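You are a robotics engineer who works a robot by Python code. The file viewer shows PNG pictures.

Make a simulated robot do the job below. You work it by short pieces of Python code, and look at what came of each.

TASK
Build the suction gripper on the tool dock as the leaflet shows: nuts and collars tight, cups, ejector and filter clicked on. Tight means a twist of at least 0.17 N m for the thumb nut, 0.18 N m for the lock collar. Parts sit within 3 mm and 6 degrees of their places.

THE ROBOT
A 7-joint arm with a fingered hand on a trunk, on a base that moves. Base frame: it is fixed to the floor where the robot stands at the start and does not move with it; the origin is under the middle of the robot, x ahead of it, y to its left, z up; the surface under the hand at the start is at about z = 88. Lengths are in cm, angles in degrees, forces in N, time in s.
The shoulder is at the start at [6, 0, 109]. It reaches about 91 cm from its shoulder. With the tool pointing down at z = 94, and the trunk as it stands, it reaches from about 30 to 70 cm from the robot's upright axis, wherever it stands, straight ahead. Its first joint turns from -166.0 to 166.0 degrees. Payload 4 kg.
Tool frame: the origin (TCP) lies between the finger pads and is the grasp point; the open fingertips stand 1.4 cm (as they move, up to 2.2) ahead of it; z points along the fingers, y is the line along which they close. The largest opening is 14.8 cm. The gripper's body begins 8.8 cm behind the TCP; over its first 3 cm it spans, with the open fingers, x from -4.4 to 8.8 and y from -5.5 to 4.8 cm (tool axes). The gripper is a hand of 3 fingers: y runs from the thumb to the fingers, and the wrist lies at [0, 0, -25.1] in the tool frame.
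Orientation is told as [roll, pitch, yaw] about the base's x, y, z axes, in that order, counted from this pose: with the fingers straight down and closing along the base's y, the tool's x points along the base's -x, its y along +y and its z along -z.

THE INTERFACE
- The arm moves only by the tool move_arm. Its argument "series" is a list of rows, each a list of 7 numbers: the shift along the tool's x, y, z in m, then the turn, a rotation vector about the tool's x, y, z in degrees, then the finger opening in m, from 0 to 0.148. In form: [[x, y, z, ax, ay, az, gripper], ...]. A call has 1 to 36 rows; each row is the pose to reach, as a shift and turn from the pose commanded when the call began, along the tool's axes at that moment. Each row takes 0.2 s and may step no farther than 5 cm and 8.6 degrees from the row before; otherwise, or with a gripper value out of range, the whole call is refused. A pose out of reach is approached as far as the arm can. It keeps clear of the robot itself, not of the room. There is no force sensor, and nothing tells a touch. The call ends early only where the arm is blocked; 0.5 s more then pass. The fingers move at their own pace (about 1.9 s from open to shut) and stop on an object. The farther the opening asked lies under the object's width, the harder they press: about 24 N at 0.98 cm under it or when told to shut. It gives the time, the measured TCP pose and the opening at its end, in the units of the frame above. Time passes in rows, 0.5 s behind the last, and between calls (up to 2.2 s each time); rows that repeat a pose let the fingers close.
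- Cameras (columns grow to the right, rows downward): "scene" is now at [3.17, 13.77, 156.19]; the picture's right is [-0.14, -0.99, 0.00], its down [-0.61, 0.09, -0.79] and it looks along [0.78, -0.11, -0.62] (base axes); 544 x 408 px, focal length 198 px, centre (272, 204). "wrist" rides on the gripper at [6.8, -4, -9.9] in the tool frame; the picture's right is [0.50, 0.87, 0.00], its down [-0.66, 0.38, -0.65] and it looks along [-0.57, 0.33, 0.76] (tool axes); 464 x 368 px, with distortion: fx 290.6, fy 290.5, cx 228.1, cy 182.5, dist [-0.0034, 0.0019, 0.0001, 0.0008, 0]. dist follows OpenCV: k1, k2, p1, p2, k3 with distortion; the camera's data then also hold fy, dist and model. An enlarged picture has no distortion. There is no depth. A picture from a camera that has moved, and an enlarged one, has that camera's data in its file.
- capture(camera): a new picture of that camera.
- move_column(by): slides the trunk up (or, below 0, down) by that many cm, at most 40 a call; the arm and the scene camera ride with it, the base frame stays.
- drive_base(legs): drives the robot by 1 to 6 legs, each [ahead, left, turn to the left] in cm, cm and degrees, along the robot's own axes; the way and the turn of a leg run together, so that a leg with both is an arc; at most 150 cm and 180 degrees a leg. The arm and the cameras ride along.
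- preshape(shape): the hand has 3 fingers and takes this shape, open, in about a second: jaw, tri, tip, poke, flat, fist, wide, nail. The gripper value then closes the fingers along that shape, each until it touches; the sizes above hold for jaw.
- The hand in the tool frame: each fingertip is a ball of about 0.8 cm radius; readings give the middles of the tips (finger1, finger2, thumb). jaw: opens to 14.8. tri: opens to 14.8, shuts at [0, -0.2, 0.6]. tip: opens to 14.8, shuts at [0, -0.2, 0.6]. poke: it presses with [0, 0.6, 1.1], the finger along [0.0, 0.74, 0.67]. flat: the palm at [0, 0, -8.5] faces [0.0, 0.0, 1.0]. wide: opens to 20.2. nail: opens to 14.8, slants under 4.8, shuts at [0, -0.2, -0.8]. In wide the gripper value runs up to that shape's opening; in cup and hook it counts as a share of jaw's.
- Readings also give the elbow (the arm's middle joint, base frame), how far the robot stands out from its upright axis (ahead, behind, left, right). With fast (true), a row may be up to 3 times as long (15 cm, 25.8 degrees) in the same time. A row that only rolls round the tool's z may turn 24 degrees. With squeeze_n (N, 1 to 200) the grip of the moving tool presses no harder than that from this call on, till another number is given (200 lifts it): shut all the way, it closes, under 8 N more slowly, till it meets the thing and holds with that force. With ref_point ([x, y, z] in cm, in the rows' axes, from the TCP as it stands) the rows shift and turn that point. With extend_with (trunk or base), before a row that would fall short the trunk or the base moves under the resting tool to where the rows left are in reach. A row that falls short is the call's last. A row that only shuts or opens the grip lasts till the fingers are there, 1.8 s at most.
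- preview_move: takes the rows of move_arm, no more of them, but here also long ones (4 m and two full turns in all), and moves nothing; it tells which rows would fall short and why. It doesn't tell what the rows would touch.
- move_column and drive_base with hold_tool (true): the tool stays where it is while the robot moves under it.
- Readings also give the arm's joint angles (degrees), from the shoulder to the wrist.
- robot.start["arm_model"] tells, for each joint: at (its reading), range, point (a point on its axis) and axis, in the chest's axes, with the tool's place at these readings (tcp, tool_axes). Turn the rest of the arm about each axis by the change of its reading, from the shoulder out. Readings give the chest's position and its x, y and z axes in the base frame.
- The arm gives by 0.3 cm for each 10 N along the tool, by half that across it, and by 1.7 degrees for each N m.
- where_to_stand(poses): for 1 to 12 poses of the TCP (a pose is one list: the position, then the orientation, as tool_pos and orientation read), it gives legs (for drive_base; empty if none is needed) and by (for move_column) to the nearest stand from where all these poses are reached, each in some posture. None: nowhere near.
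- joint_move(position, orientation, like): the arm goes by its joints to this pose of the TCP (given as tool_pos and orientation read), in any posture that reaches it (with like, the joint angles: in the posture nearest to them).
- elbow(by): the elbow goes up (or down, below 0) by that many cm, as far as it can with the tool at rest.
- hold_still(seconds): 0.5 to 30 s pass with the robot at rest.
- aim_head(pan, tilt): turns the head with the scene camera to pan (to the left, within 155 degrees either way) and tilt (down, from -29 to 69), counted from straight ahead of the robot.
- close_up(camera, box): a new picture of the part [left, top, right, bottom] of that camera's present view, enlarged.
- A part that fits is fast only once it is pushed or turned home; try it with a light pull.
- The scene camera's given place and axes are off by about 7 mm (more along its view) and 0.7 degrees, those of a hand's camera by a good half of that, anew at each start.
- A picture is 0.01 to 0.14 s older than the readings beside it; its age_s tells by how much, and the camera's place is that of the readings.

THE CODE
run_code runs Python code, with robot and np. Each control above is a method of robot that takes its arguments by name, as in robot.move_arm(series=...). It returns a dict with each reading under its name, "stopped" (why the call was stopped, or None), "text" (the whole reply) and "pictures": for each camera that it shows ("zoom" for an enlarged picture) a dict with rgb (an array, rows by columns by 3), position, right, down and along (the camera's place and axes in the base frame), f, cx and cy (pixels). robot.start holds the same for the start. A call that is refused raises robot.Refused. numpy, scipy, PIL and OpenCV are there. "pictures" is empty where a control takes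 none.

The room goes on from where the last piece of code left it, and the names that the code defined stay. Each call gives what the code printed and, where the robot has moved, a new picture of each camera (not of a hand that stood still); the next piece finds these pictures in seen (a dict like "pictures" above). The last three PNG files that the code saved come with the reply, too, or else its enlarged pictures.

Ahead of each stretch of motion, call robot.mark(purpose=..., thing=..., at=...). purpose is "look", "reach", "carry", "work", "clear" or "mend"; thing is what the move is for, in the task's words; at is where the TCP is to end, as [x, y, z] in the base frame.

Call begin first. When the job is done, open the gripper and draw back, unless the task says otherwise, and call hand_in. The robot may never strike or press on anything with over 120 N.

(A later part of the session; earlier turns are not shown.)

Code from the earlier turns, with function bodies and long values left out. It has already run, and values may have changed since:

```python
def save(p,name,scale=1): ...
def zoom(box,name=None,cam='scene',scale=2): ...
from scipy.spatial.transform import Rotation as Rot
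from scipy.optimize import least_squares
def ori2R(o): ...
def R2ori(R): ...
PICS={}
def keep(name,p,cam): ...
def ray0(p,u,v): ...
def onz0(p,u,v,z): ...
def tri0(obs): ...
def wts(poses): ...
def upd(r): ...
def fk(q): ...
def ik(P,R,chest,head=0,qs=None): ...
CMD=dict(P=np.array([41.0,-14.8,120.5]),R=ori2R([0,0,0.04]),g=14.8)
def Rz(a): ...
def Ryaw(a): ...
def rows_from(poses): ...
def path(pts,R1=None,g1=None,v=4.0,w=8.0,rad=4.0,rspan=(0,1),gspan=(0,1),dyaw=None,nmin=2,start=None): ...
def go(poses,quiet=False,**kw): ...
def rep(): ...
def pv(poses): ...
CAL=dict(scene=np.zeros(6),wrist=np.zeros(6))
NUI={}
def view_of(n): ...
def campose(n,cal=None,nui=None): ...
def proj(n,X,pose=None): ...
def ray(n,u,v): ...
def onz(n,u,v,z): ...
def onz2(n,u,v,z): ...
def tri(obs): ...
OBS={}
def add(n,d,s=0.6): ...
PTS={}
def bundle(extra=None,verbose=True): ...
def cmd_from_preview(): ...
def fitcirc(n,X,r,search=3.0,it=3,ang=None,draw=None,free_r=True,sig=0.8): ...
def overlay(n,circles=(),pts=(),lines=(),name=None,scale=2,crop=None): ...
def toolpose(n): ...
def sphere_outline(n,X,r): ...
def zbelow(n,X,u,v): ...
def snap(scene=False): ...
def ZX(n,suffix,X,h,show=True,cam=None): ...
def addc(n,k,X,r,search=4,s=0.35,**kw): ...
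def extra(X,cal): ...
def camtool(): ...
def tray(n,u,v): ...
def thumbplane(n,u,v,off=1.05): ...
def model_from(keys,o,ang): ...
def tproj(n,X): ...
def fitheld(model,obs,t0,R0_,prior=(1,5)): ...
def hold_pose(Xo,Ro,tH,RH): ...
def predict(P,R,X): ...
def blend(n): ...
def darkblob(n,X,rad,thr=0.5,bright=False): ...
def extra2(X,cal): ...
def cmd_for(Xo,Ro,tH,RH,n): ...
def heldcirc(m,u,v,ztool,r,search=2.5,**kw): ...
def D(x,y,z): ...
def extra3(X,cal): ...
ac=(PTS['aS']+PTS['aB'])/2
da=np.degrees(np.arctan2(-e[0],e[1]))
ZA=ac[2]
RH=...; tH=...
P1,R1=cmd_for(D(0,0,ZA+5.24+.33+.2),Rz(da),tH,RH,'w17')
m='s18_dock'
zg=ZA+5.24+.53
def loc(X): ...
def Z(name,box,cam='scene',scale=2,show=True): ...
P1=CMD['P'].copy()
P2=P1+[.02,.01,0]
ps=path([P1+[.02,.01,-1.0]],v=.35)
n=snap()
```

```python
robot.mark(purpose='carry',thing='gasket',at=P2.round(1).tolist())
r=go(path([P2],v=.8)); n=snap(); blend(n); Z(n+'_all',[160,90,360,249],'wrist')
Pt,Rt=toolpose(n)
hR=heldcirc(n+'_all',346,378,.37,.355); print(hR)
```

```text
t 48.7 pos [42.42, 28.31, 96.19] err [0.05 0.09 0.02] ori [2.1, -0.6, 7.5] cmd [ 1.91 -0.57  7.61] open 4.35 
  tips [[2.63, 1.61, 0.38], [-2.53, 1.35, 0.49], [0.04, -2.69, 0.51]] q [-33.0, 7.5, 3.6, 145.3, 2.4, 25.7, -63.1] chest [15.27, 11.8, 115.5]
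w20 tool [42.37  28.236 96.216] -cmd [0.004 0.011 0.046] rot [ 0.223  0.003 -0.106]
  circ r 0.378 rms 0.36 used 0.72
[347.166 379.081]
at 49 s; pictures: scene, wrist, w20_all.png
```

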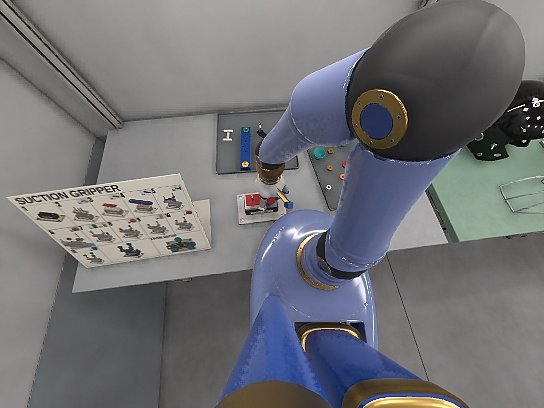

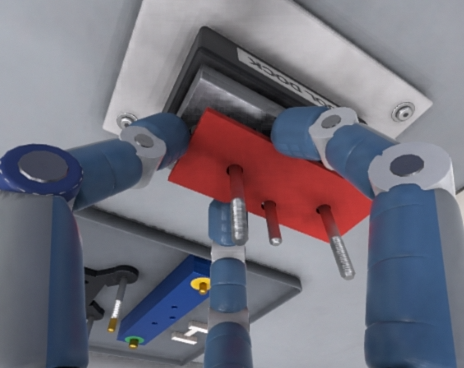

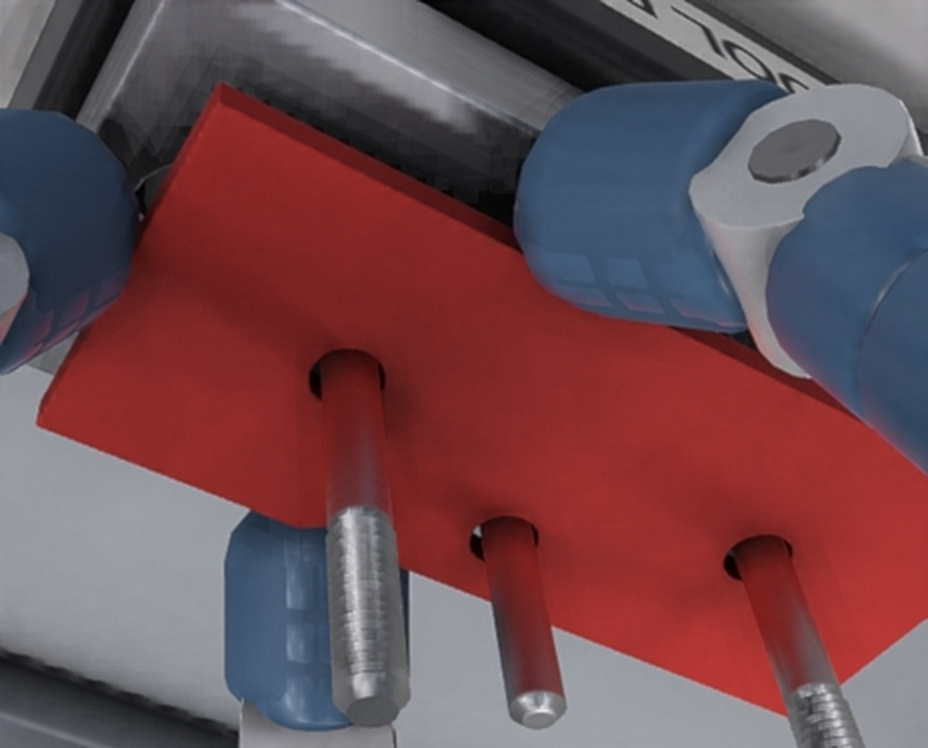

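```python
P0=CMD['P'].copy()
robot.mark(purpose='clear',thing='gasket',at=(P0+[0,0,6]).round(1).tolist())
r=go([(P0,CMD['R'],6.2)]*3,quiet=True)
mc=(PTS['bh1']+PTS['bh3'])/2; e=PTS['bh1']-PTS['bh3']; ma=np.degrees(np.arctan2(e[1],e[0]))
mA=onz2('s5_tray1',419,704,mc[2]); mB=onz2('s5_tray1',430,283,mc[2]); ma2=np.degrees(np.arctan2(*(mB-mA)[[1,0]])); print(mc,ma,ma2); ma=ma2
Pg=mc+Rz(ma)@[0,.88,0]; Pg[2]=89.8+.55; Rg=Ryaw(ma)
ps=path([P0+[0,0,9.0],Pg+[0,0,11],Pg],Rg,8.6,v=4.2,rad=[3.0,5.5],rspan=(.15,.7),gspan=(.1,.5)); pv(ps)
robot.mark(purpose='reach',thing='manifold',at=Pg.round(1).tolist())
r=go(ps); n=snap(True); blend(n)
Z(n+'_all',[60,0,420,285],'wrist'); ZX(n.replace('w','s'),'dock',D(0,0,96),27)
```

```text
[67.891 38.215 91.027] 2.0873119189766864 2.2408665333301667
14 rows; every row is in reach
fingertips at the last pose, as now bent (base frame): [[64.4, 40.9, 89.8], [71.1, 41.1, 89.7], [68.0, 35.2, 89.7]]
t 53.5 pos [67.96, 39.04, 90.4] err [ 0.1  -0.05  0.05] ori [-0.2, 0.1, 2.2] cmd [0.   0.   2.24] open 8.56 
  tips [[4.46, 2.61, 0.55], [-4.36, 2.49, 0.68], [0.0, -5.11, 0.61]] q [-30.7, 48.9, -0.4, 83.7, 0.2, 47.5, -62.1] chest [15.31, 11.9, 115.19]
w21 tool [67.765 39.09  90.417] -cmd [-0.092 -0.004  0.067] rot [-0.18   0.083  0.147]
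at 54 s; pictures: scene, wrist, w21_all.png, s21_dock.png
```

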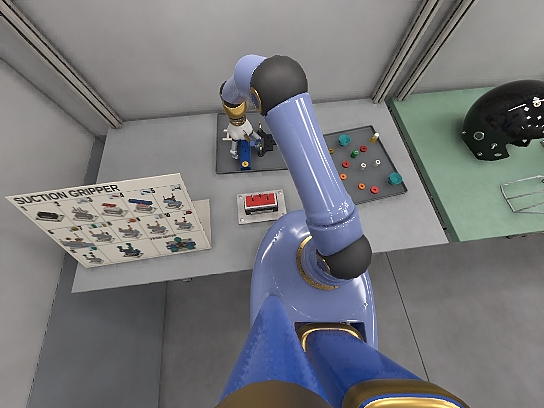

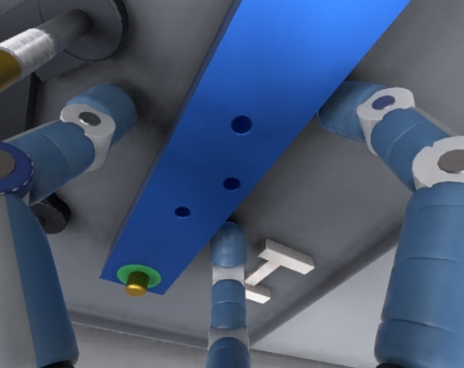

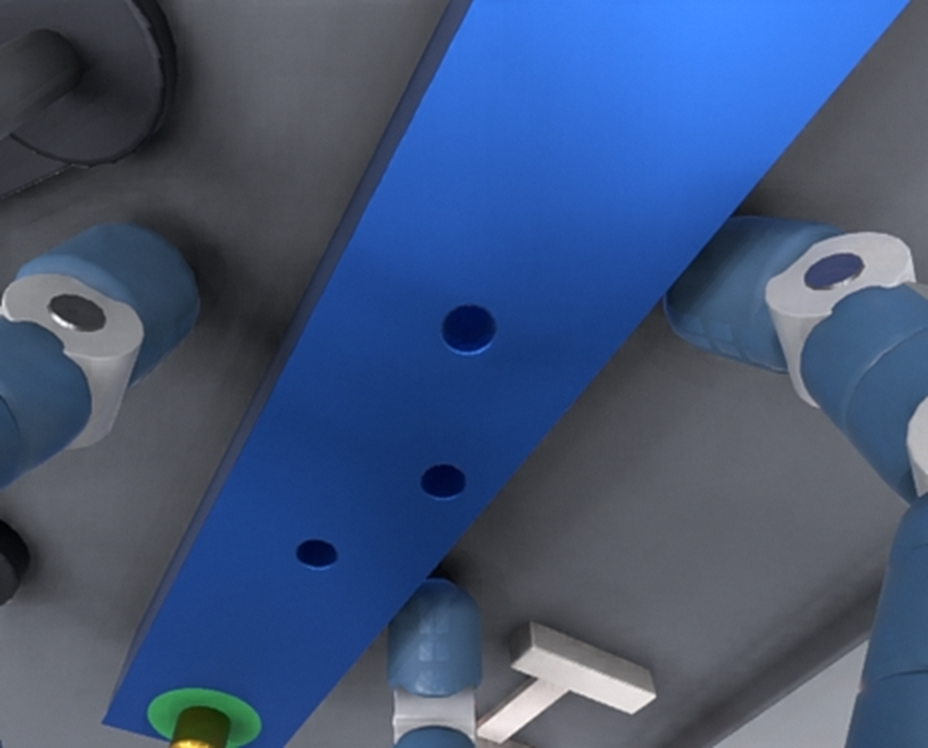

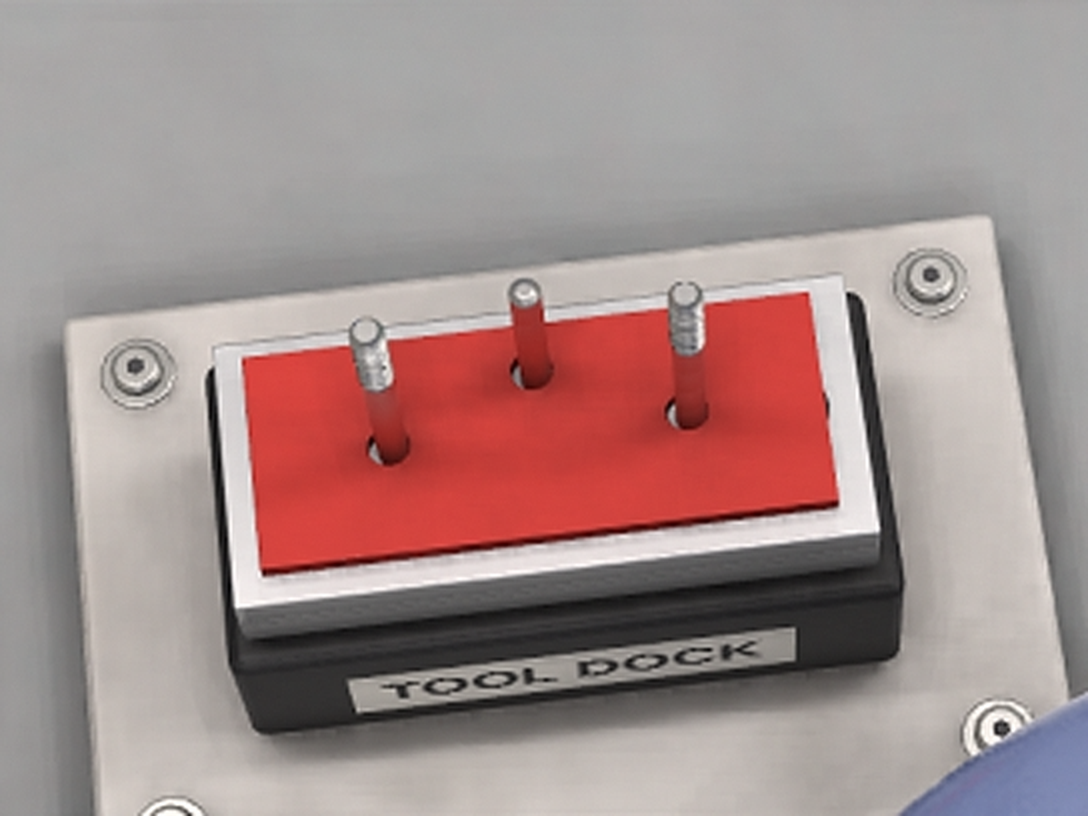

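```python
m='w21_all'
for k in('bh1','bh2','bh3'): addc(m,k,onz(m,*darkblob(m,PTS[k],20),PTS[k][2]),.345,2.5,s=.3)
m='s21_dock'; add(m,dict(sL=(367,332),sR=(685,296),sP=(526,292)),1.0)
for k in('scFL','scFR'): u,v=darkblob(m,PTS[k],5); OBS[(m,k)]=(u,v,.5)
robot.mark(purpose='reach',thing='manifold',at=Pg.round(1).tolist())
r=go([(CMD['P'],CMD['R'],4.2)],squeeze_n=25)
robot.mark(purpose='carry',thing='manifold',at=(Pg+[0,0,2]).round(1).tolist())
r=go(path([Pg+[0,0,2]],v=.9)); n=snap(True); blend(n)
Z(n+'_all',[60,20,420,305],'wrist')
```

```text
w21_all bh1 [70.512 38.316 91.028] r 0.352 rms 0.36 used 1.00
w21_all bh2 [67.868 39.334 91.026] r 0.358 rms 0.34 used 1.00
w21_all bh3 [65.292 38.129 91.026] r 0.367 rms 0.27 used 1.00
t 55.8 pos [67.97, 39.01, 90.45] err [ 0.11 -0.08  0.1 ] ori [-0.2, 0.0, 2.2] cmd [0.   0.   2.24] open 4.64 
  tips [[1.7, 1.46, 0.32], [-1.61, 1.49, 0.34], [-0.09, -3.55, 0.6]] q [-30.7, 48.8, -0.5, 83.8, 0.2, 47.5, -62.1] chest [15.31, 11.91, 115.19]
t 57.0 pos [67.81, 39.04, 92.47] err [-0.05 -0.05  0.12] ori [-0.1, 0.0, 2.2] cmd [0.   0.   2.24] open 4.64 
  tips [[1.59, 1.51, 0.28], [-1.52, 1.49, 0.22], [0.0, -3.52, 0.66]] q [-30.5, 46.5, -0.2, 84.0, 0.1, 49.5, -62.1] chest [15.33, 11.91, 115.19]
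w22 tool [67.762 38.992 92.545] -cmd [-0.094 -0.102  0.195] rot [-0.041 -0.068  0.131]
at 57 s; pictures: scene, wrist, w22_all.png
```

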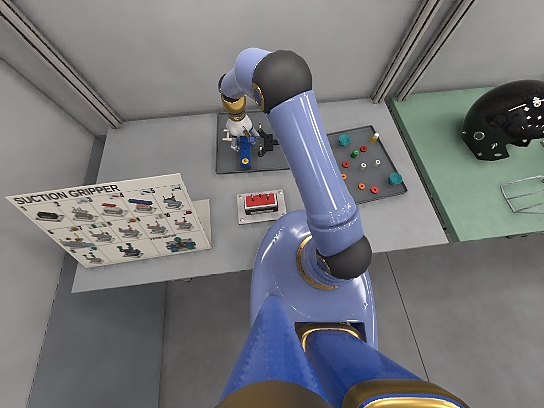

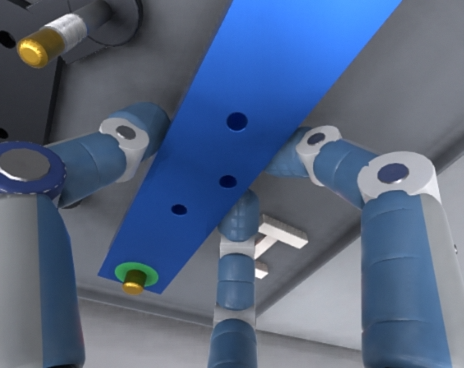

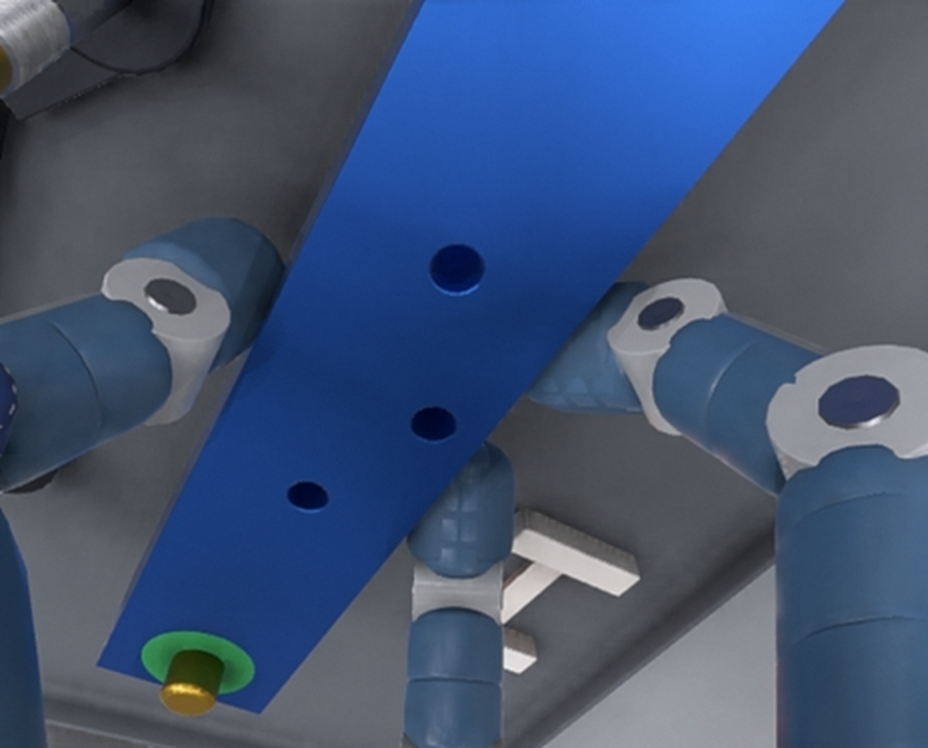

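```python
F,sd=bundle(extra3,verbose=False)
mc=(PTS['bh1']+PTS['bh3'])/2; Rm=Rz(ma+90)
for k in('bh1','bh2','bh3','mFL','mFR','gport'): print(k,(Rm.T@(PTS[k]-mc)).round(2))
c=fitcirc('w5_ad',PTS['gport']*[1,1,0]+[0,0,mc[2]],1.25,5); print('green ring',(Rm.T@(c[0]-mc)).round(2),c[1:])
c=fitcirc('s5_tray1',onz2('s5_tray1',471,671,mc[2]),1.25,3); print('yellow ring',(Rm.T@(c[0]-mc)).round(2),c[1:])
MF=dict(hL=[0,2.6,0],hR=[0,-2.6,0],hP=[1.1,0,0],NR=[-2,-10.05,0],FR=[2,-10.05,0],G=[0,-8.7,0])
RM0=Ryaw(-90).T
m='w22_all'
tH,RH=fitheld(MF,[(m,'hL',*heldcirc(m,457,269,-.7,.355),.3),(m,'hP',*heldcirc(m,433,424,-.7,.355),.3),(m,'hR',*heldcirc(m,307,496,-.7,.355),.3),(m,'NR',97,664,.7),(m,'FR',261,715,.7)],np.array([0,-1,-.7]),RM0)
ac=(PTS['aS']+PTS['aB'])/2; e=PTS['aS']-PTS['aB']; da=np.degrees(np.arctan2(-e[0],e[1])); ZA=ac[2]; print(ac,da)
ST=[D(0,2.6,ZA+5.24),D(0,-2.6,ZA+5.24),D(1.1,0,ZA+3.7),PTS['scNL'],PTS['scNR'],PTS['scFL']]
for off in([2.5,0,1.2],[3.5,0,1.2],[3.5,1,1.2],[3.5,2,1.2],[4,2,1.5],[4,3,1.5]):
    P,R=hold_pose(D(off[0],off[1],ZA+5.24+2.5+off[2]),Rz(da),tH,RH); print(off,P.round(1),predict(P,R,ST).tolist())
```

```text
bh1 [-0.01 -2.61  0.  ]
bh2 [ 1.11 -0.01 -0.  ]
bh3 [ 0.01  2.61 -0.  ]
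mFL [  1.98 -10.18  -0.  ]
mFR [ -2.   -10.18  -0.  ]
gport [ 0.   -8.84  0.89]
green ring [-0.01 -8.84  0.  ] (np.float64(1.2540426482289324), 0.13462902608949245, 1.0)
yellow ring [0.02 8.78 0.  ] (np.float64(1.2557536765746167), 0.186814158831651, 1.0)
  circ r 0.367 rms 0.21 used 1.00
  circ r 0.356 rms 0.30 used 1.00
  circ r 0.350 rms 0.31 used 1.00
held [ 0.007 -1.047 -0.594 -2.359 -0.506  0.141] +- [0.034 0.018 0.053 0.582 0.284 0.121] res [-0.1 -0.1 -0.2  0.1  0.5  0.1 -0.6 -0.2  0.2 -0.1]
[41.877 31.177 94.643] 7.480003071714318
[2.5, 0, 1.2] [ 45.4  31.6 102.9] [[188.0, 55.0], [148.0, 144.0], [191.0, 102.0], [176.0, -121.0], [106.0, 100.0], [305.0, -23.0]]
[3.5, 0, 1.2] [ 46.4  31.8 102.9] [[167.0, 42.0], [129.0, 135.0], [173.0, 92.0], [159.0, -134.0], [94.0, 94.0], [293.0, -32.0]]
[3.5, 1, 1.2] [ 46.2  32.8 102.9] [[158.0, 63.0], [124.0, 149.0], [166.0, 108.0], [153.0, -112.0], [92.0, 104.0], [283.0, -16.0]]
[3.5, 2, 1.2] [ 46.1  33.8 102.9] [[150.0, 83.0], [119.0, 162.0], [160.0, 122.0], [147.0, -91.0], [89.0, 113.0], [275.0, -0.0]]
[4, 2, 1.5] [ 46.6  33.8 103.2] [[142.0, 75.0], [112.0, 155.0], [153.0, 116.0], [140.0, -96.0], [85.0, 109.0], [268.0, -5.0]]
[4, 3, 1.5] [ 46.5  34.8 103.2] [[135.0, 93.0], [107.0, 168.0], [147.0, 129.0], [135.0, -77.0], [82.0, 118.0], [260.0, 9.0]]
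at 57 s; pictures: none, as the robot has not moved
```

```python
MF.update(NR=[-2,-10.18,0],FR=[2,-10.18,0],G=[0,-8.83,0],hL=[0,2.61,0],hR=[0,-2.61,0])
tH,RH=fitheld(MF,[(m,'hL',*heldcirc(m,457,269,-.7,.355),.3),(m,'hP',*heldcirc(m,433,424,-.7,.355),.3),(m,'hR',*heldcirc(m,307,496,-.7,.355),.3),(m,'NR',97,664,.7),(m,'FR',261,715,.7)],np.array([0,-1,-.7]),RM0)
Ph,Rh=hold_pose(D(3.6,-.3,ZA+5.24+2.5+1.2),Rz(da),tH,RH); print(Ph,R2ori(Rh))
ps=path([[CMD['P'][0],CMD['P'][1],104],Ph+[4,.5,.8],Ph],Rh,v=3.4,w=7,rad=[6,3],rspan=(.22,.92)); pv(ps)
robot.mark(purpose='carry',thing='manifold',at=Ph.round(1).tolist())
r=go(ps); n=snap(True); blend(n)
Z(n+'_all',[70,80,350,302],'wrist'); Z(n+'_top',[100,0,280,143],'wrist'); ZX(n.replace('w','s'),'dock',D(2,0,99),40)
```

```text
circ r 0.367 rms 0.21 used 1.00
  circ r 0.356 rms 0.30 used 1.00
  circ r 0.350 rms 0.31 used 1.00
held [ 0.017 -1.054 -0.615 -2.307 -0.022  0.01 ] +- [0.034 0.018 0.053 0.581 0.28  0.12 ] res [-0.1 -0.2 -0.2  0.3  0.5  0.  -0.2  0.1 -0.2 -0.3]
[ 46.507  31.466 102.926] [ -2.307   0.022 -82.511]
21 rows; every row is in reach
fingertips at the last pose, as now bent (base frame): [[47.8, 33.2, 102.6], [48.2, 30.0, 102.7], [43.0, 31.0, 102.5]]
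t 61.6 pos [46.48, 31.46, 102.79] err [-0.03 -0.01 -0.14] ori [-2.2, -0.1, -82.1] cmd [ -2.31   0.02 -82.51] open 4.56 
  tips [[1.54, 1.59, 0.25], [-1.59, 1.7, 0.37], [0.0, -3.52, 0.66]] q [-51.1, 6.7, -14.8, 128.7, 3.7, 47.0, 25.9] chest [15.2, 11.73, 115.32]
w23 tool [ 46.504  31.442 103.085] -cmd [-0.003 -0.024  0.158] rot [-0.233 -0.033  0.373]
at 62 s; pictures: scene, wrist, w23_all.png, w23_top.png, s23_dock.png
```

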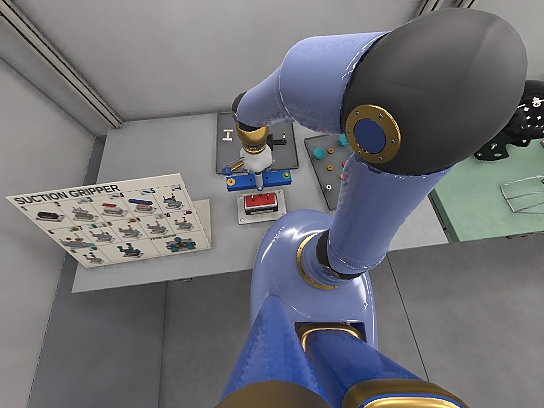

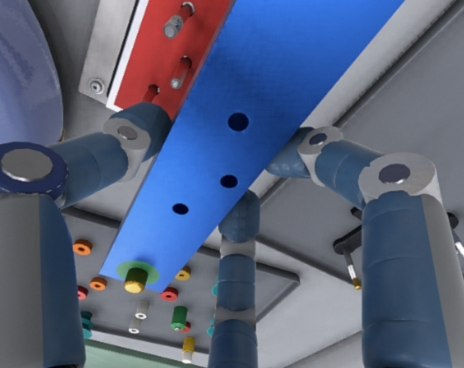

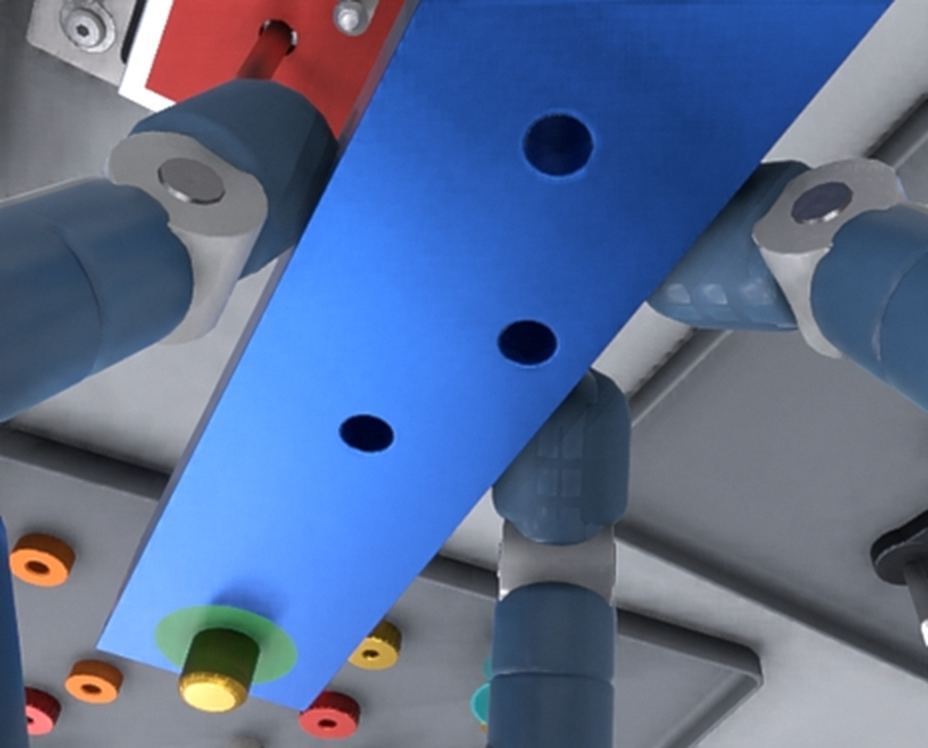

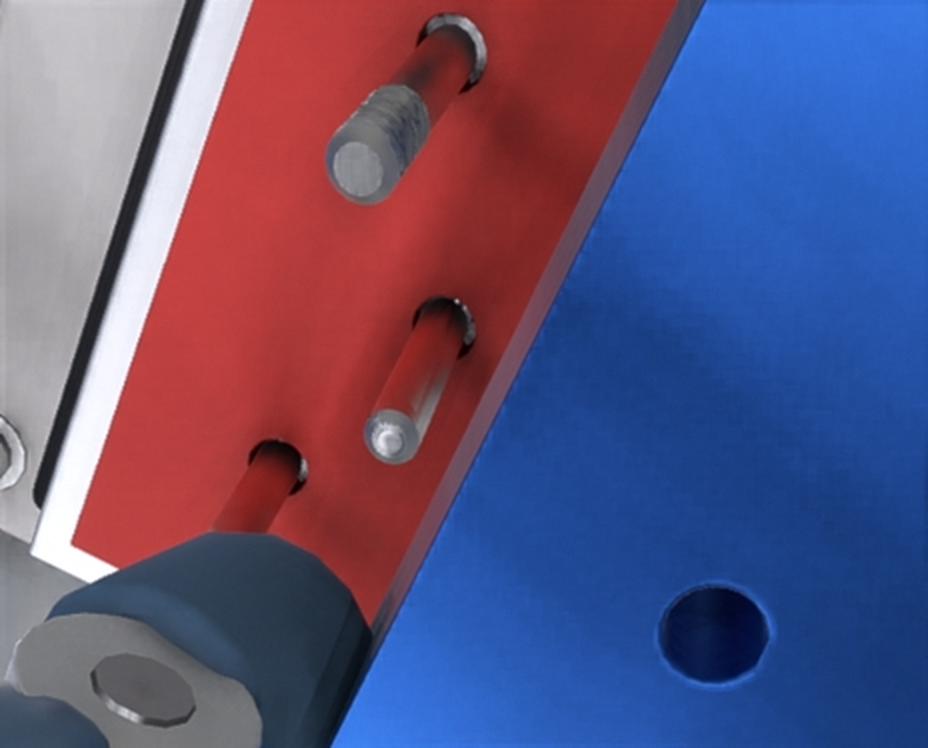

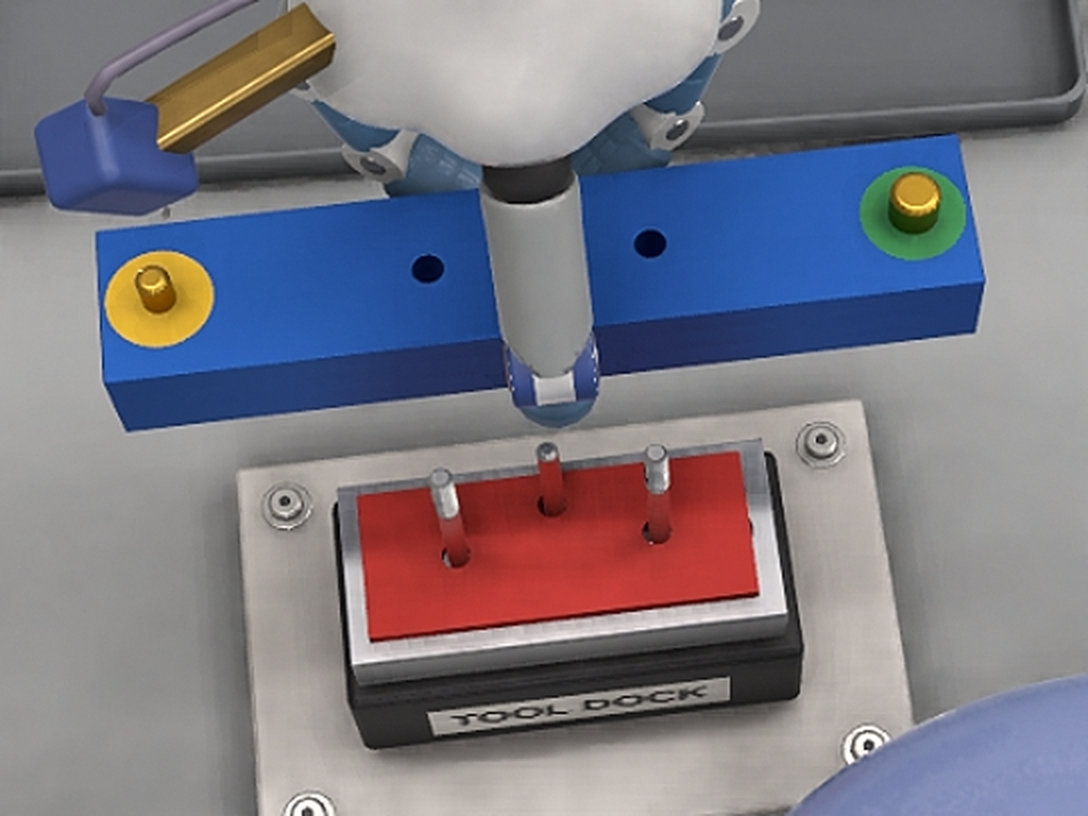

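```python
add('w23_top',dict(sL=(357,169),sP=(389,441),aNR=(30,553)),.6)
mm=ZX('w23','scNR',PTS['scNR'],20,show=False); u,v=darkblob(mm,PTS['scNR'],22); OBS[(mm,'scNR')]=(u,v,2.0)
m='s23_dock'; add(m,dict(sL=(440,478),sR=(656,454),sP=(547,450),aNL=(350,666),aNR=(787,613)),.7)
for k in('scFL','scFR','scNR'): u,v=darkblob(m,PTS[k],4); OBS[(m,k)]=(u,v,.4)
Z('w23_tray',[60,230,230,365],'wrist',show=False)
for k,r0 in(('or2',.42),('or1',.42),('wh2',.42)): addc('w23_tray',k,onz('w23_tray',*darkblob('w23_tray',PTS[k],7),PTS[k][2]),r0,2.5,s=.5)
F,sd=bundle(extra3,verbose=False); print(CAL,NUI['w23'],NUI['s23'])
def updock():
    global ac,da,ZA
    ac=(PTS['aS']+PTS['aB'])/2; e=PTS['aS']-PTS['aB']; da=np.degrees(np.arctan2(-e[0],e[1])); ZA=ac[2]; print('dock',ac,da)
updock()
def fitworld(model,obs,X0,Rw0):
    def res(x):
        R=Rot.from_rotvec(x[3:],degrees=True).as_matrix()@Rw0
        return np.concatenate([(proj(n,x[:3]+R@np.array(model[k]))-[u/2,v/2])/s for n,k,u,v,s in obs])
    s=least_squares(res,np.r_[X0,0,0,0]); sd=np.sqrt(np.diag(np.linalg.inv(s.jac.T@s.jac)))
    R=Rot.from_rotvec(s.x[3:],degrees=True).as_matrix()@Rw0
    print('world',loc(s.x[:3]),Rot.from_matrix(Rz(da).T@R).as_rotvec(degrees=True),'+-',sd,'res',s.fun.round(1)); return s.x[:3],R
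def wcirc(m,u,v,z,r,search=2.5,**kw):
    c,rr,rms,sh=fitcirc(m,onz2(m,u,v,z),r,search,**kw); print('  circ r %.3f rms %.2f used %.2f'%(rr,rms,sh)); return 2*proj(m,c)
zt=ZA+8.94; w='w23_all'; s='s23_dock'
MF.update(Y=[0,8.83,0],NL=[-2,10.18,0],FL=[2,10.18,0],NLb=[-2,10.18,-2.46],NRb=[-2,-10.18,-2.46],Gt=[0,-8.83,.9])
obs=[(w,'hL',*wcirc(w,558,145,zt,.355),.3),(w,'hP',*wcirc(w,527,342,zt,.355),.3),(w,'hR',*wcirc(w,367,433,zt,.355),.3),(w,'NR',97,649,.7),(w,'FR',302,712,.7),(w,'G',*wcirc(w,226,644,zt,1.255,free_r=False),.5),
 (s,'hL',*wcirc(s,427,268,zt,.355),.3),(s,'hR',*wcirc(s,650,243,zt,.355),.3),(s,'G',*wcirc(s,913,213,zt,1.255),.3),(s,'Y',*wcirc(s,159,299,zt,1.255),.3),(s,'FL',96,231,.6),(s,'FR',960,134,.6),(s,'NR',985,282,.6),(s,'NL',105,383,.6),(s,'NLb',127,432,.6),(s,'NRb',976,333,.6)]
Xw,Rw=fitworld(MF,obs,D(3.6,-.3,zt),Rz(da))
Xw1,Rw1=fitworld(MF,obs[:6],D(3.6,-.3,zt),Rz(da))
```

```text
w23_tray or2 [44.988 -0.246 89.271] r 0.424 rms 0.36 used 0.92
w23_tray or1 [50.176 -7.876 89.27 ] r 0.419 rms 0.38 used 0.88
w23_tray wh2 [58.818 -9.384 90.683] r 0.407 rms 0.33 used 1.00
{'scene': array([-0.14 ,  0.002, -0.224,  0.532, -0.096, -0.22 ]), 'wrist': array([ 0.155, -0.049,  0.021,  0.022, -0.418,  0.364])} [ 0.003 -0.027  0.026 -0.03   0.     0.1  ] [ 0.003 -0.01  -0.009 -0.011  0.011 -0.007]
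dock [41.901 31.192 94.605] 7.468970586190937
  circ r 0.371 rms 0.18 used 1.00
  circ r 0.368 rms 0.25 used 1.00
  circ r 0.367 rms 0.30 used 1.00
  circ r 1.234 rms 0.34 used 0.85
  circ r 0.363 rms 0.21 used 1.00
  circ r 0.366 rms 0.19 used 1.00
  circ r 1.242 rms 0.19 used 0.89
  circ r 1.249 rms 0.20 used 1.00
world [  3.644  -0.385 103.526] [0.113 0.458 0.188] +- [0.005 0.005 0.009 0.084 0.349 0.05 ] res [ 1.  -0.5  0.1  0.1 -0.3  0.6 -1.7 -0.7  1.6 -0.5 -0.4 -1.  -0.7 -0.2  1.3 -0.8  3.3  0.3 -1.1  1.6  0.1  0.2 -1.7 -0.   1.1 -0.4 -1.   0.5 -1.1 -1.1  0.5
 -1.3]
world [  3.663  -0.43  103.458] [-0.228  0.099  0.167] +- [0.016 0.025 0.042 0.194 0.465 0.083] res [ 0.1  0.1 -0.5 -0.1  0.4  0.1 -1.3 -0.4  1.4  0.6 -0.1 -0.3]
at 62 s; pictures: 245_zoom.png, 246_zoom.png
```

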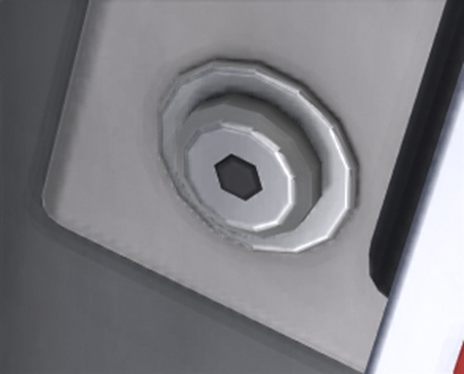

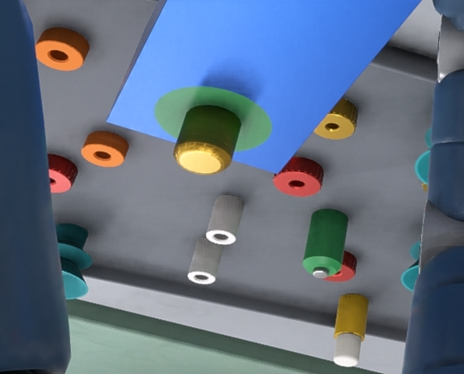

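```python
def delta_cmd(Xw,Rw,Xt,Rt_):
    Q=Rt_@Rw.T; return np.array(Xt)+Q@(CMD['P']-Xw), Q@CMD['R']
Rw_=Rot.from_matrix([Rw,Rw,Rw1]).mean().as_matrix()
P1,R1=delta_cmd(Xw+Rz(da)@[.005,-.01,-.01],Rw_,D(0,0,ZA+5.24+2.46+.3),Rz(da))
a_=path([P1+[0,0,.7],P1],R1,v=1.5,rad=.7,rspan=(0,.7)); b_=path([P1-[0,0,1.1]],v=.35,start=a_[-1]); pv(a_+b_+path([P1-[0,0,5.3]],start=b_[-1]))
robot.mark(purpose='carry',thing='manifold',at=(P1-[0,0,1.1]).round(1).tolist())
r=go(a_+b_); n=snap(True); blend(n)
Z(n+'_all',[70,80,350,302],'wrist'); s=ZX(n.replace('w','s'),'dock',D(0,0,99),40)
zt=ZA+5.24+2.46-.8
for k,y in(('Y',8.83),('G',-8.83)): c=fitcirc(s,D(0,y,zt),1.255,4); print(k,loc(c[0]),c[1:])
```

```text
13 rows; every row is in reach
fingertips at the last pose, as now bent (base frame): [[44.2, 33.1, 96.4], [44.6, 30.0, 96.4], [39.4, 30.9, 96.2]]
t 63.9 pos [42.91, 31.26, 100.89] err [ 0.07 -0.12 -0.03] ori [-2.3, -0.2, -82.6] cmd [ -1.97   0.02 -82.69] open 4.52 
  tips [[1.54, 1.59, 0.25], [-1.59, 1.7, 0.37], [0.0, -3.52, 0.66]] q [-53.2, 4.9, -12.6, 135.5, 3.3, 41.7, 30.8] chest [15.2, 11.73, 115.32]
w24 tool [ 42.848  31.353 100.972] -cmd [ 0.007 -0.027  0.052] rot [-0.17   0.309  0.056]
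Y [  0.125   8.826 101.505] (np.float64(1.2530209175410552), 0.1964880980040095, 0.9722222222222222)
G [  0.023  -8.778 101.505] (np.float64(1.2370921935124142), 0.22302224352591488, 0.9444444444444444)
at 64 s; pictures: scene, wrist, w24_all.png, s24_dock.png
```

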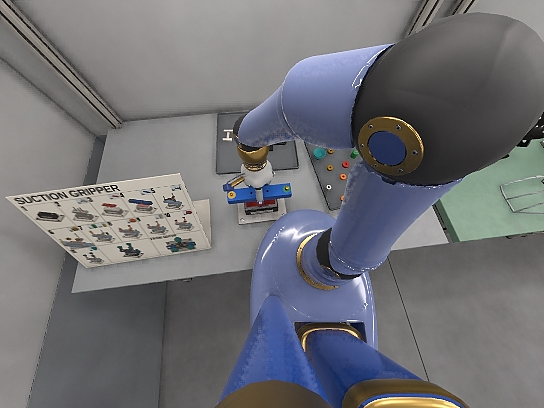

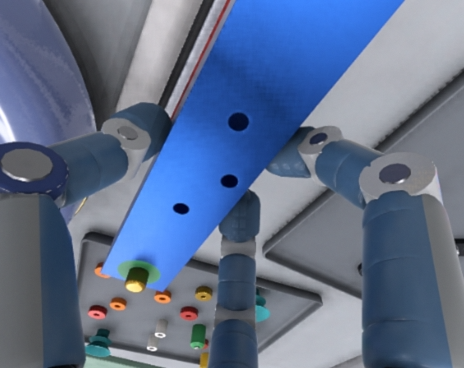

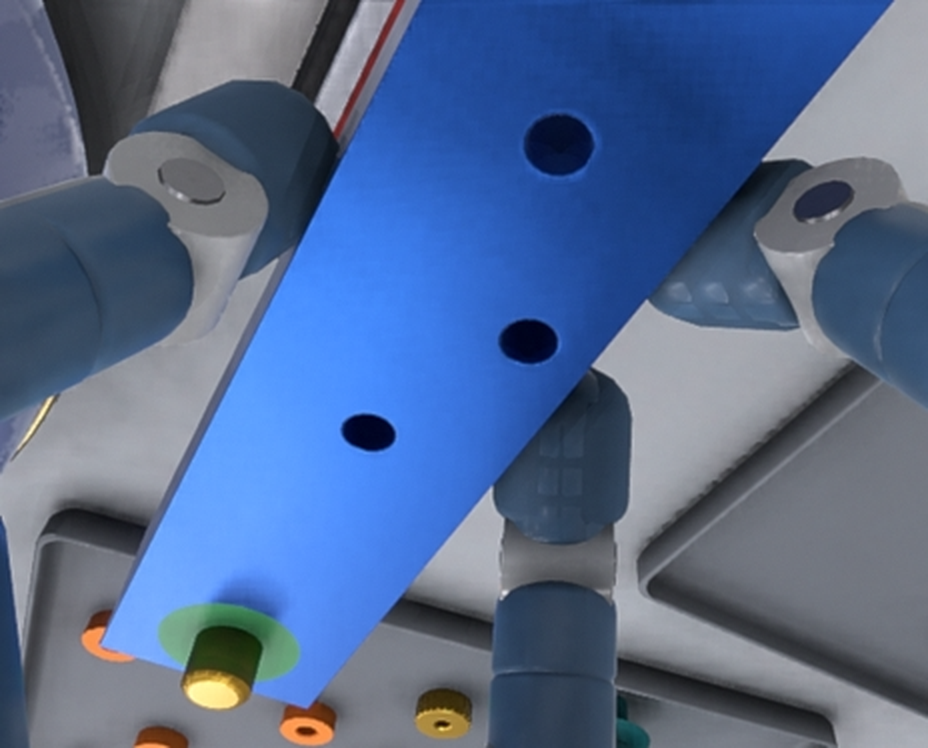

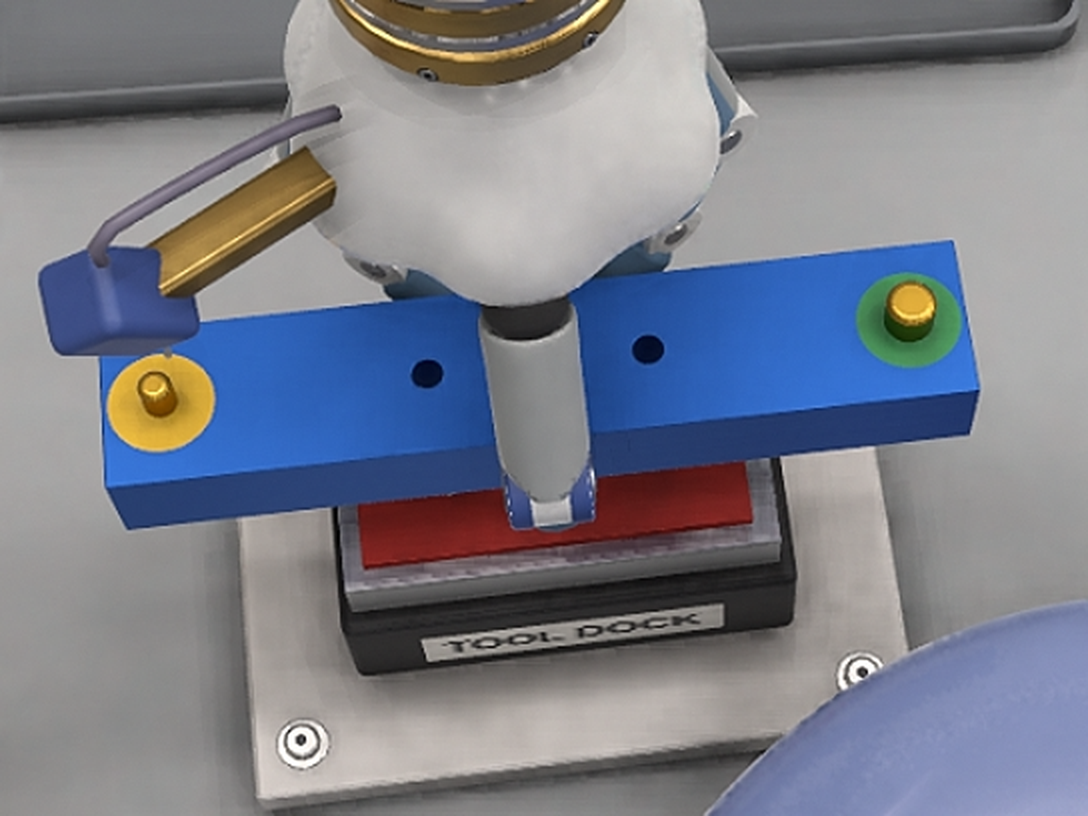

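```python
P2=CMD['P']+[-.03,0,-4.2]
robot.mark(purpose='carry',thing='manifold',at=P2.round(1).tolist())
r=go(path([P2],v=.75)); n=snap(True); blend(n)
Z(n+'_all',[70,80,350,302],'wrist'); s=ZX(n.replace('w','s'),'dock',D(0,0,97),36)
zt=ZA+.33+2.46
for k,y in(('Y',8.83),('G',-8.83)): c=fitcirc(s,D(0,y,zt),1.255,4); print(k,loc(c[0]),c[1:])
```

```text
t 66.2 pos [42.86, 31.14, 96.94] err [ 0.05 -0.24  0.22] ori [-2.3, -0.1, -82.6] cmd [ -1.97   0.02 -82.69] open 4.63 
  tips [[1.54, 1.59, 0.25], [-1.62, 1.67, 0.2], [0.0, -3.52, 0.66]] q [-52.0, 11.1, -11.7, 137.8, 6.2, 33.5, 27.9] chest [15.17, 11.71, 115.33]
w25 tool [42.782 31.373 96.963] -cmd [-0.03  -0.007  0.242] rot [-0.111  0.351  0.06 ]
Y [ 0.105  8.798 97.395] (np.float64(1.252901858570109), 0.27188159357873015, 0.8472222222222222)
G [ 0.058 -8.856 97.395] (np.float64(1.2478129299997593), 0.16725261899984792, 0.9722222222222222)
at 66 s; pictures: scene, wrist, w25_all.png, s25_dock.png
```

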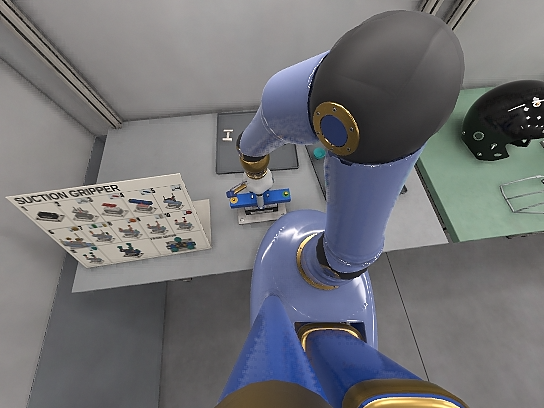

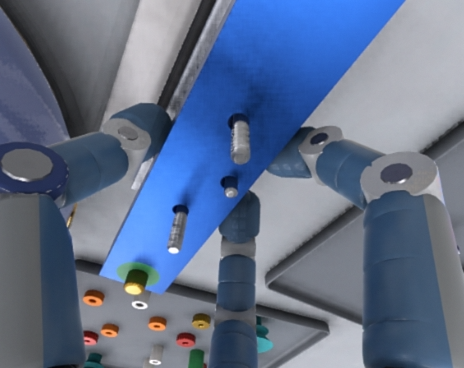

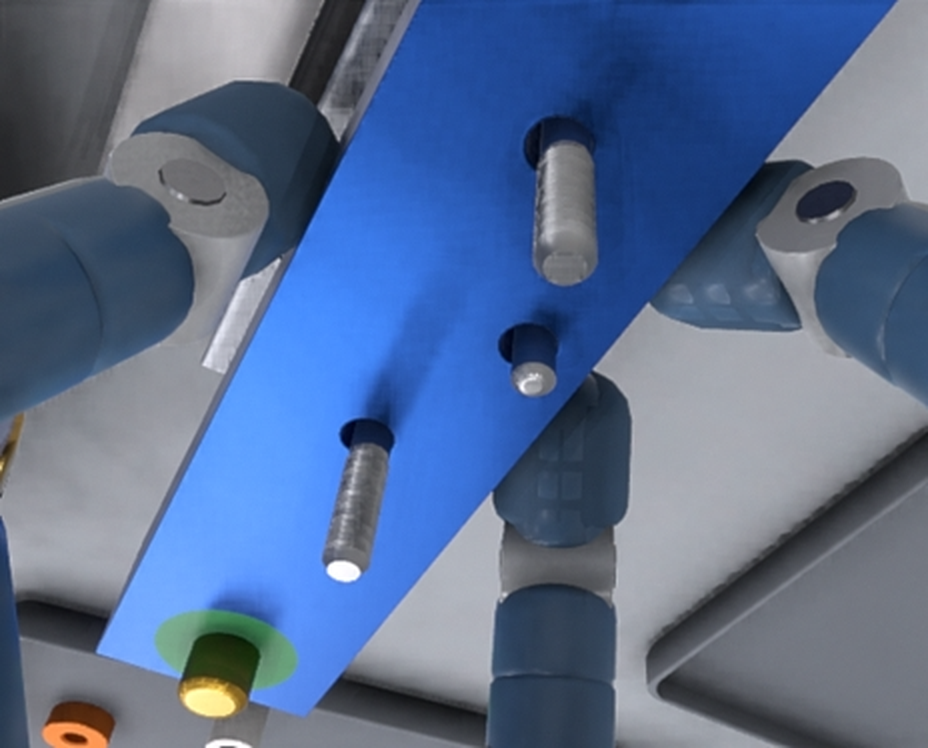

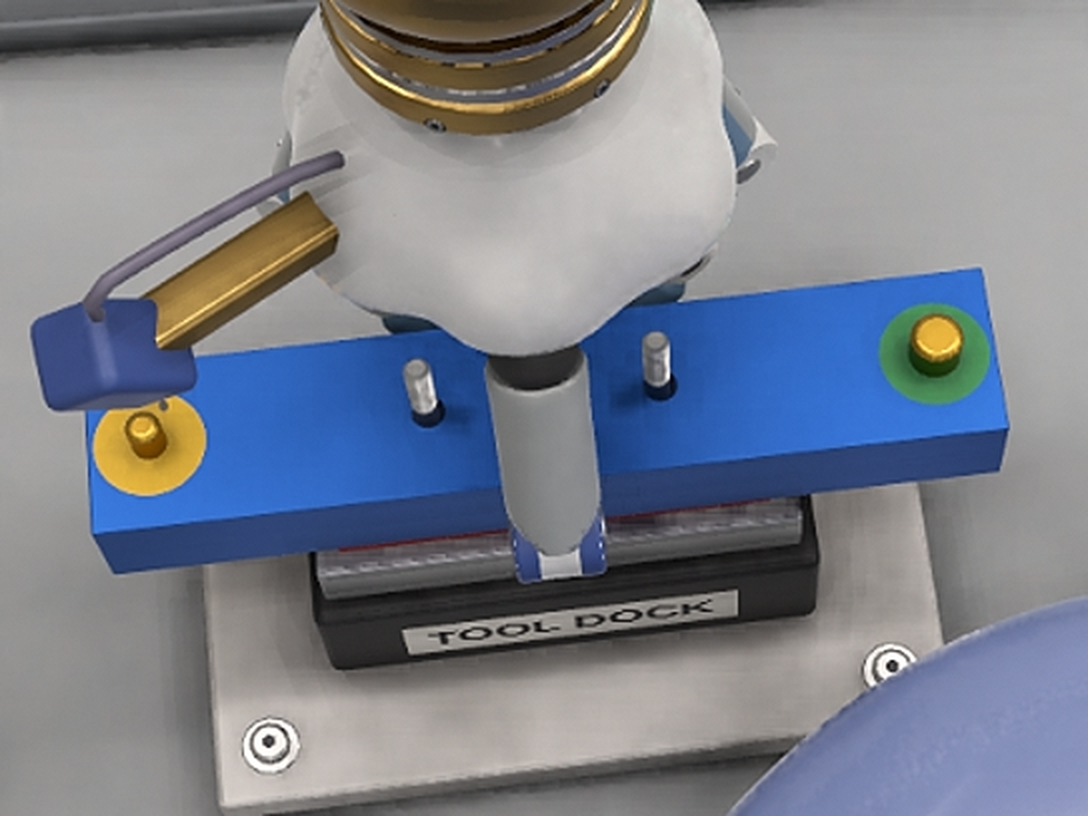

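```python
sc=(PTS['h1']+PTS['h3'])/2; e=PTS['h3']-PTS['h1']; sa=np.degrees(np.arctan2(e[1],e[0]))-90
S=np.array([PTS[k] for k in('stemA','stemB','stemC')]); print(sc,sa,S.mean(0))
for k in('h1','h2','h3','stemA','stemB','stemC'): v=Rz(sa).T@(PTS[k]-sc); print(k,v.round(2),np.hypot(*v[:2]).round(2),np.degrees(np.arctan2(v[1],v[0])).round(1))
for m,k in(('w5_sp','stemA'),('w5_sp','stemB'),('w5_sp','stemC'),('w4_sp','stemB')):
    c=fitcirc(m,PTS[k]*[1,1,0]+[0,0,sc[2]],1.4,6); print(k,'pad',(Rz(sa).T@(c[0]-sc)).round(2),c[1:])
m=ZX('s25','sp',sc+[0,0,2],22)
```

```text
[71.485 28.853 89.246] -87.6101533412688 [71.482 28.844 94.714]
h1 [-0.  -2.6 -0. ] 2.6 -90.0
h2 [ 1.1 -0.  -0. ] 1.1 -0.0
h3 [0.  2.6 0. ] 2.6 90.0
stemA [ 6.62 -0.01  5.47] 6.62 -0.1
stemB [-3.31 -5.68  5.47] 6.58 -120.2
stemC [-3.28  5.68  5.47] 6.56 120.0
stemA pad [ 6.61 -0.02  0.  ] (np.float64(1.400165584144151), 0.360634023410114, 0.7222222222222222)
stemB pad [-3.27 -5.72  0.  ] (np.float64(1.3617804535450075), 0.4256981335460865, 0.7916666666666666)
stemC pad [-3.34  5.75  0.  ] (np.float64(1.3262962551931212), 0.4156131189634285, 0.5972222222222222)
stemB pad [-3.29 -5.7   0.  ] (np.float64(1.3671032590609276), 0.38420683349644036, 0.6111111111111112)
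at 66 s; pictures: s25_sp.png
```

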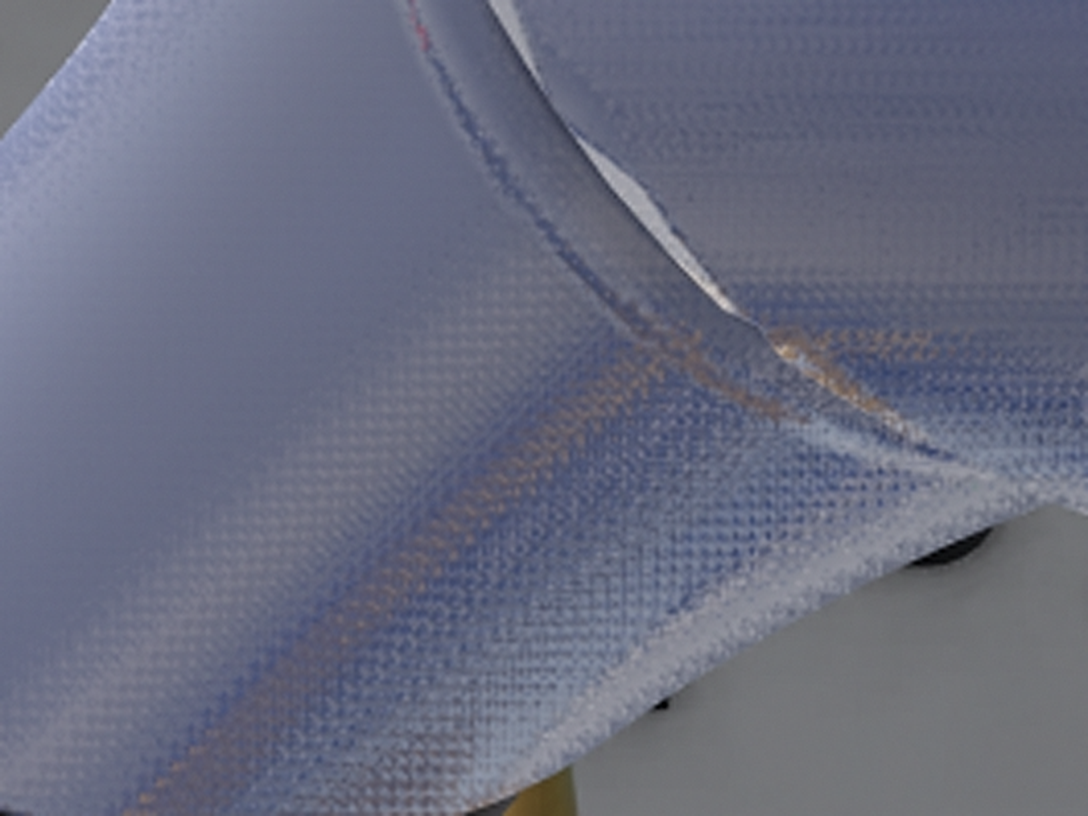

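```python
P0=CMD['P'].copy()
robot.mark(purpose='clear',thing='manifold',at=(P0+[0,0,6]).round(1).tolist())
r=go([(P0+[0,0,.2],CMD['R'],7.0)]*3,quiet=True)
Pg=np.array([sc[0],sc[1],94.55]); Rg=Ryaw(sa-30); Pa=Pg+[0,0,2]
ps=path([P0+[0,0,7.5],Pg+[-2,0,8.5],Pa],Rg,14.8,v=4.0,rad=[3.0,5],rspan=(.15,.85),gspan=(.05,.5)); pv(ps)
robot.mark(purpose='reach',thing='spider',at=Pa.round(1).tolist())
r=go(ps); n=snap(True); blend(n)
Z(n+'_all',[0,0,464,368],'wrist'); ZX(n.replace('w','s'),'dock',D(0,0,97),36); ZX(n,'holes',sc,70)
```

```text
13 rows; every row is in reach
fingertips at the last pose, as now bent (base frame): [[74.9, 30.6, 96.1], [72.0, 25.0, 96.1], [67.5, 30.9, 96.0]]
t 70.3 pos [71.48, 28.72, 96.77] err [-0.   -0.13  0.22] ori [0.1, -0.1, -117.5] cmd [   0.      0.   -117.61] open 14.73 
  tips [[7.14, 4.07, 0.58], [-7.15, 4.08, 0.61], [0.06, -8.22, 0.61]] q [-33.1, 43.0, -21.7, 85.9, 17.9, 54.4, 33.7] chest [15.2, 11.72, 115.31]
w26 tool [71.344 28.797 96.819] -cmd [-0.141 -0.056  0.269] rot [-0.13  -0.157  0.191]
at 70 s; pictures: scene, wrist, w26_all.png, s26_dock.png, w26_holes.png
```

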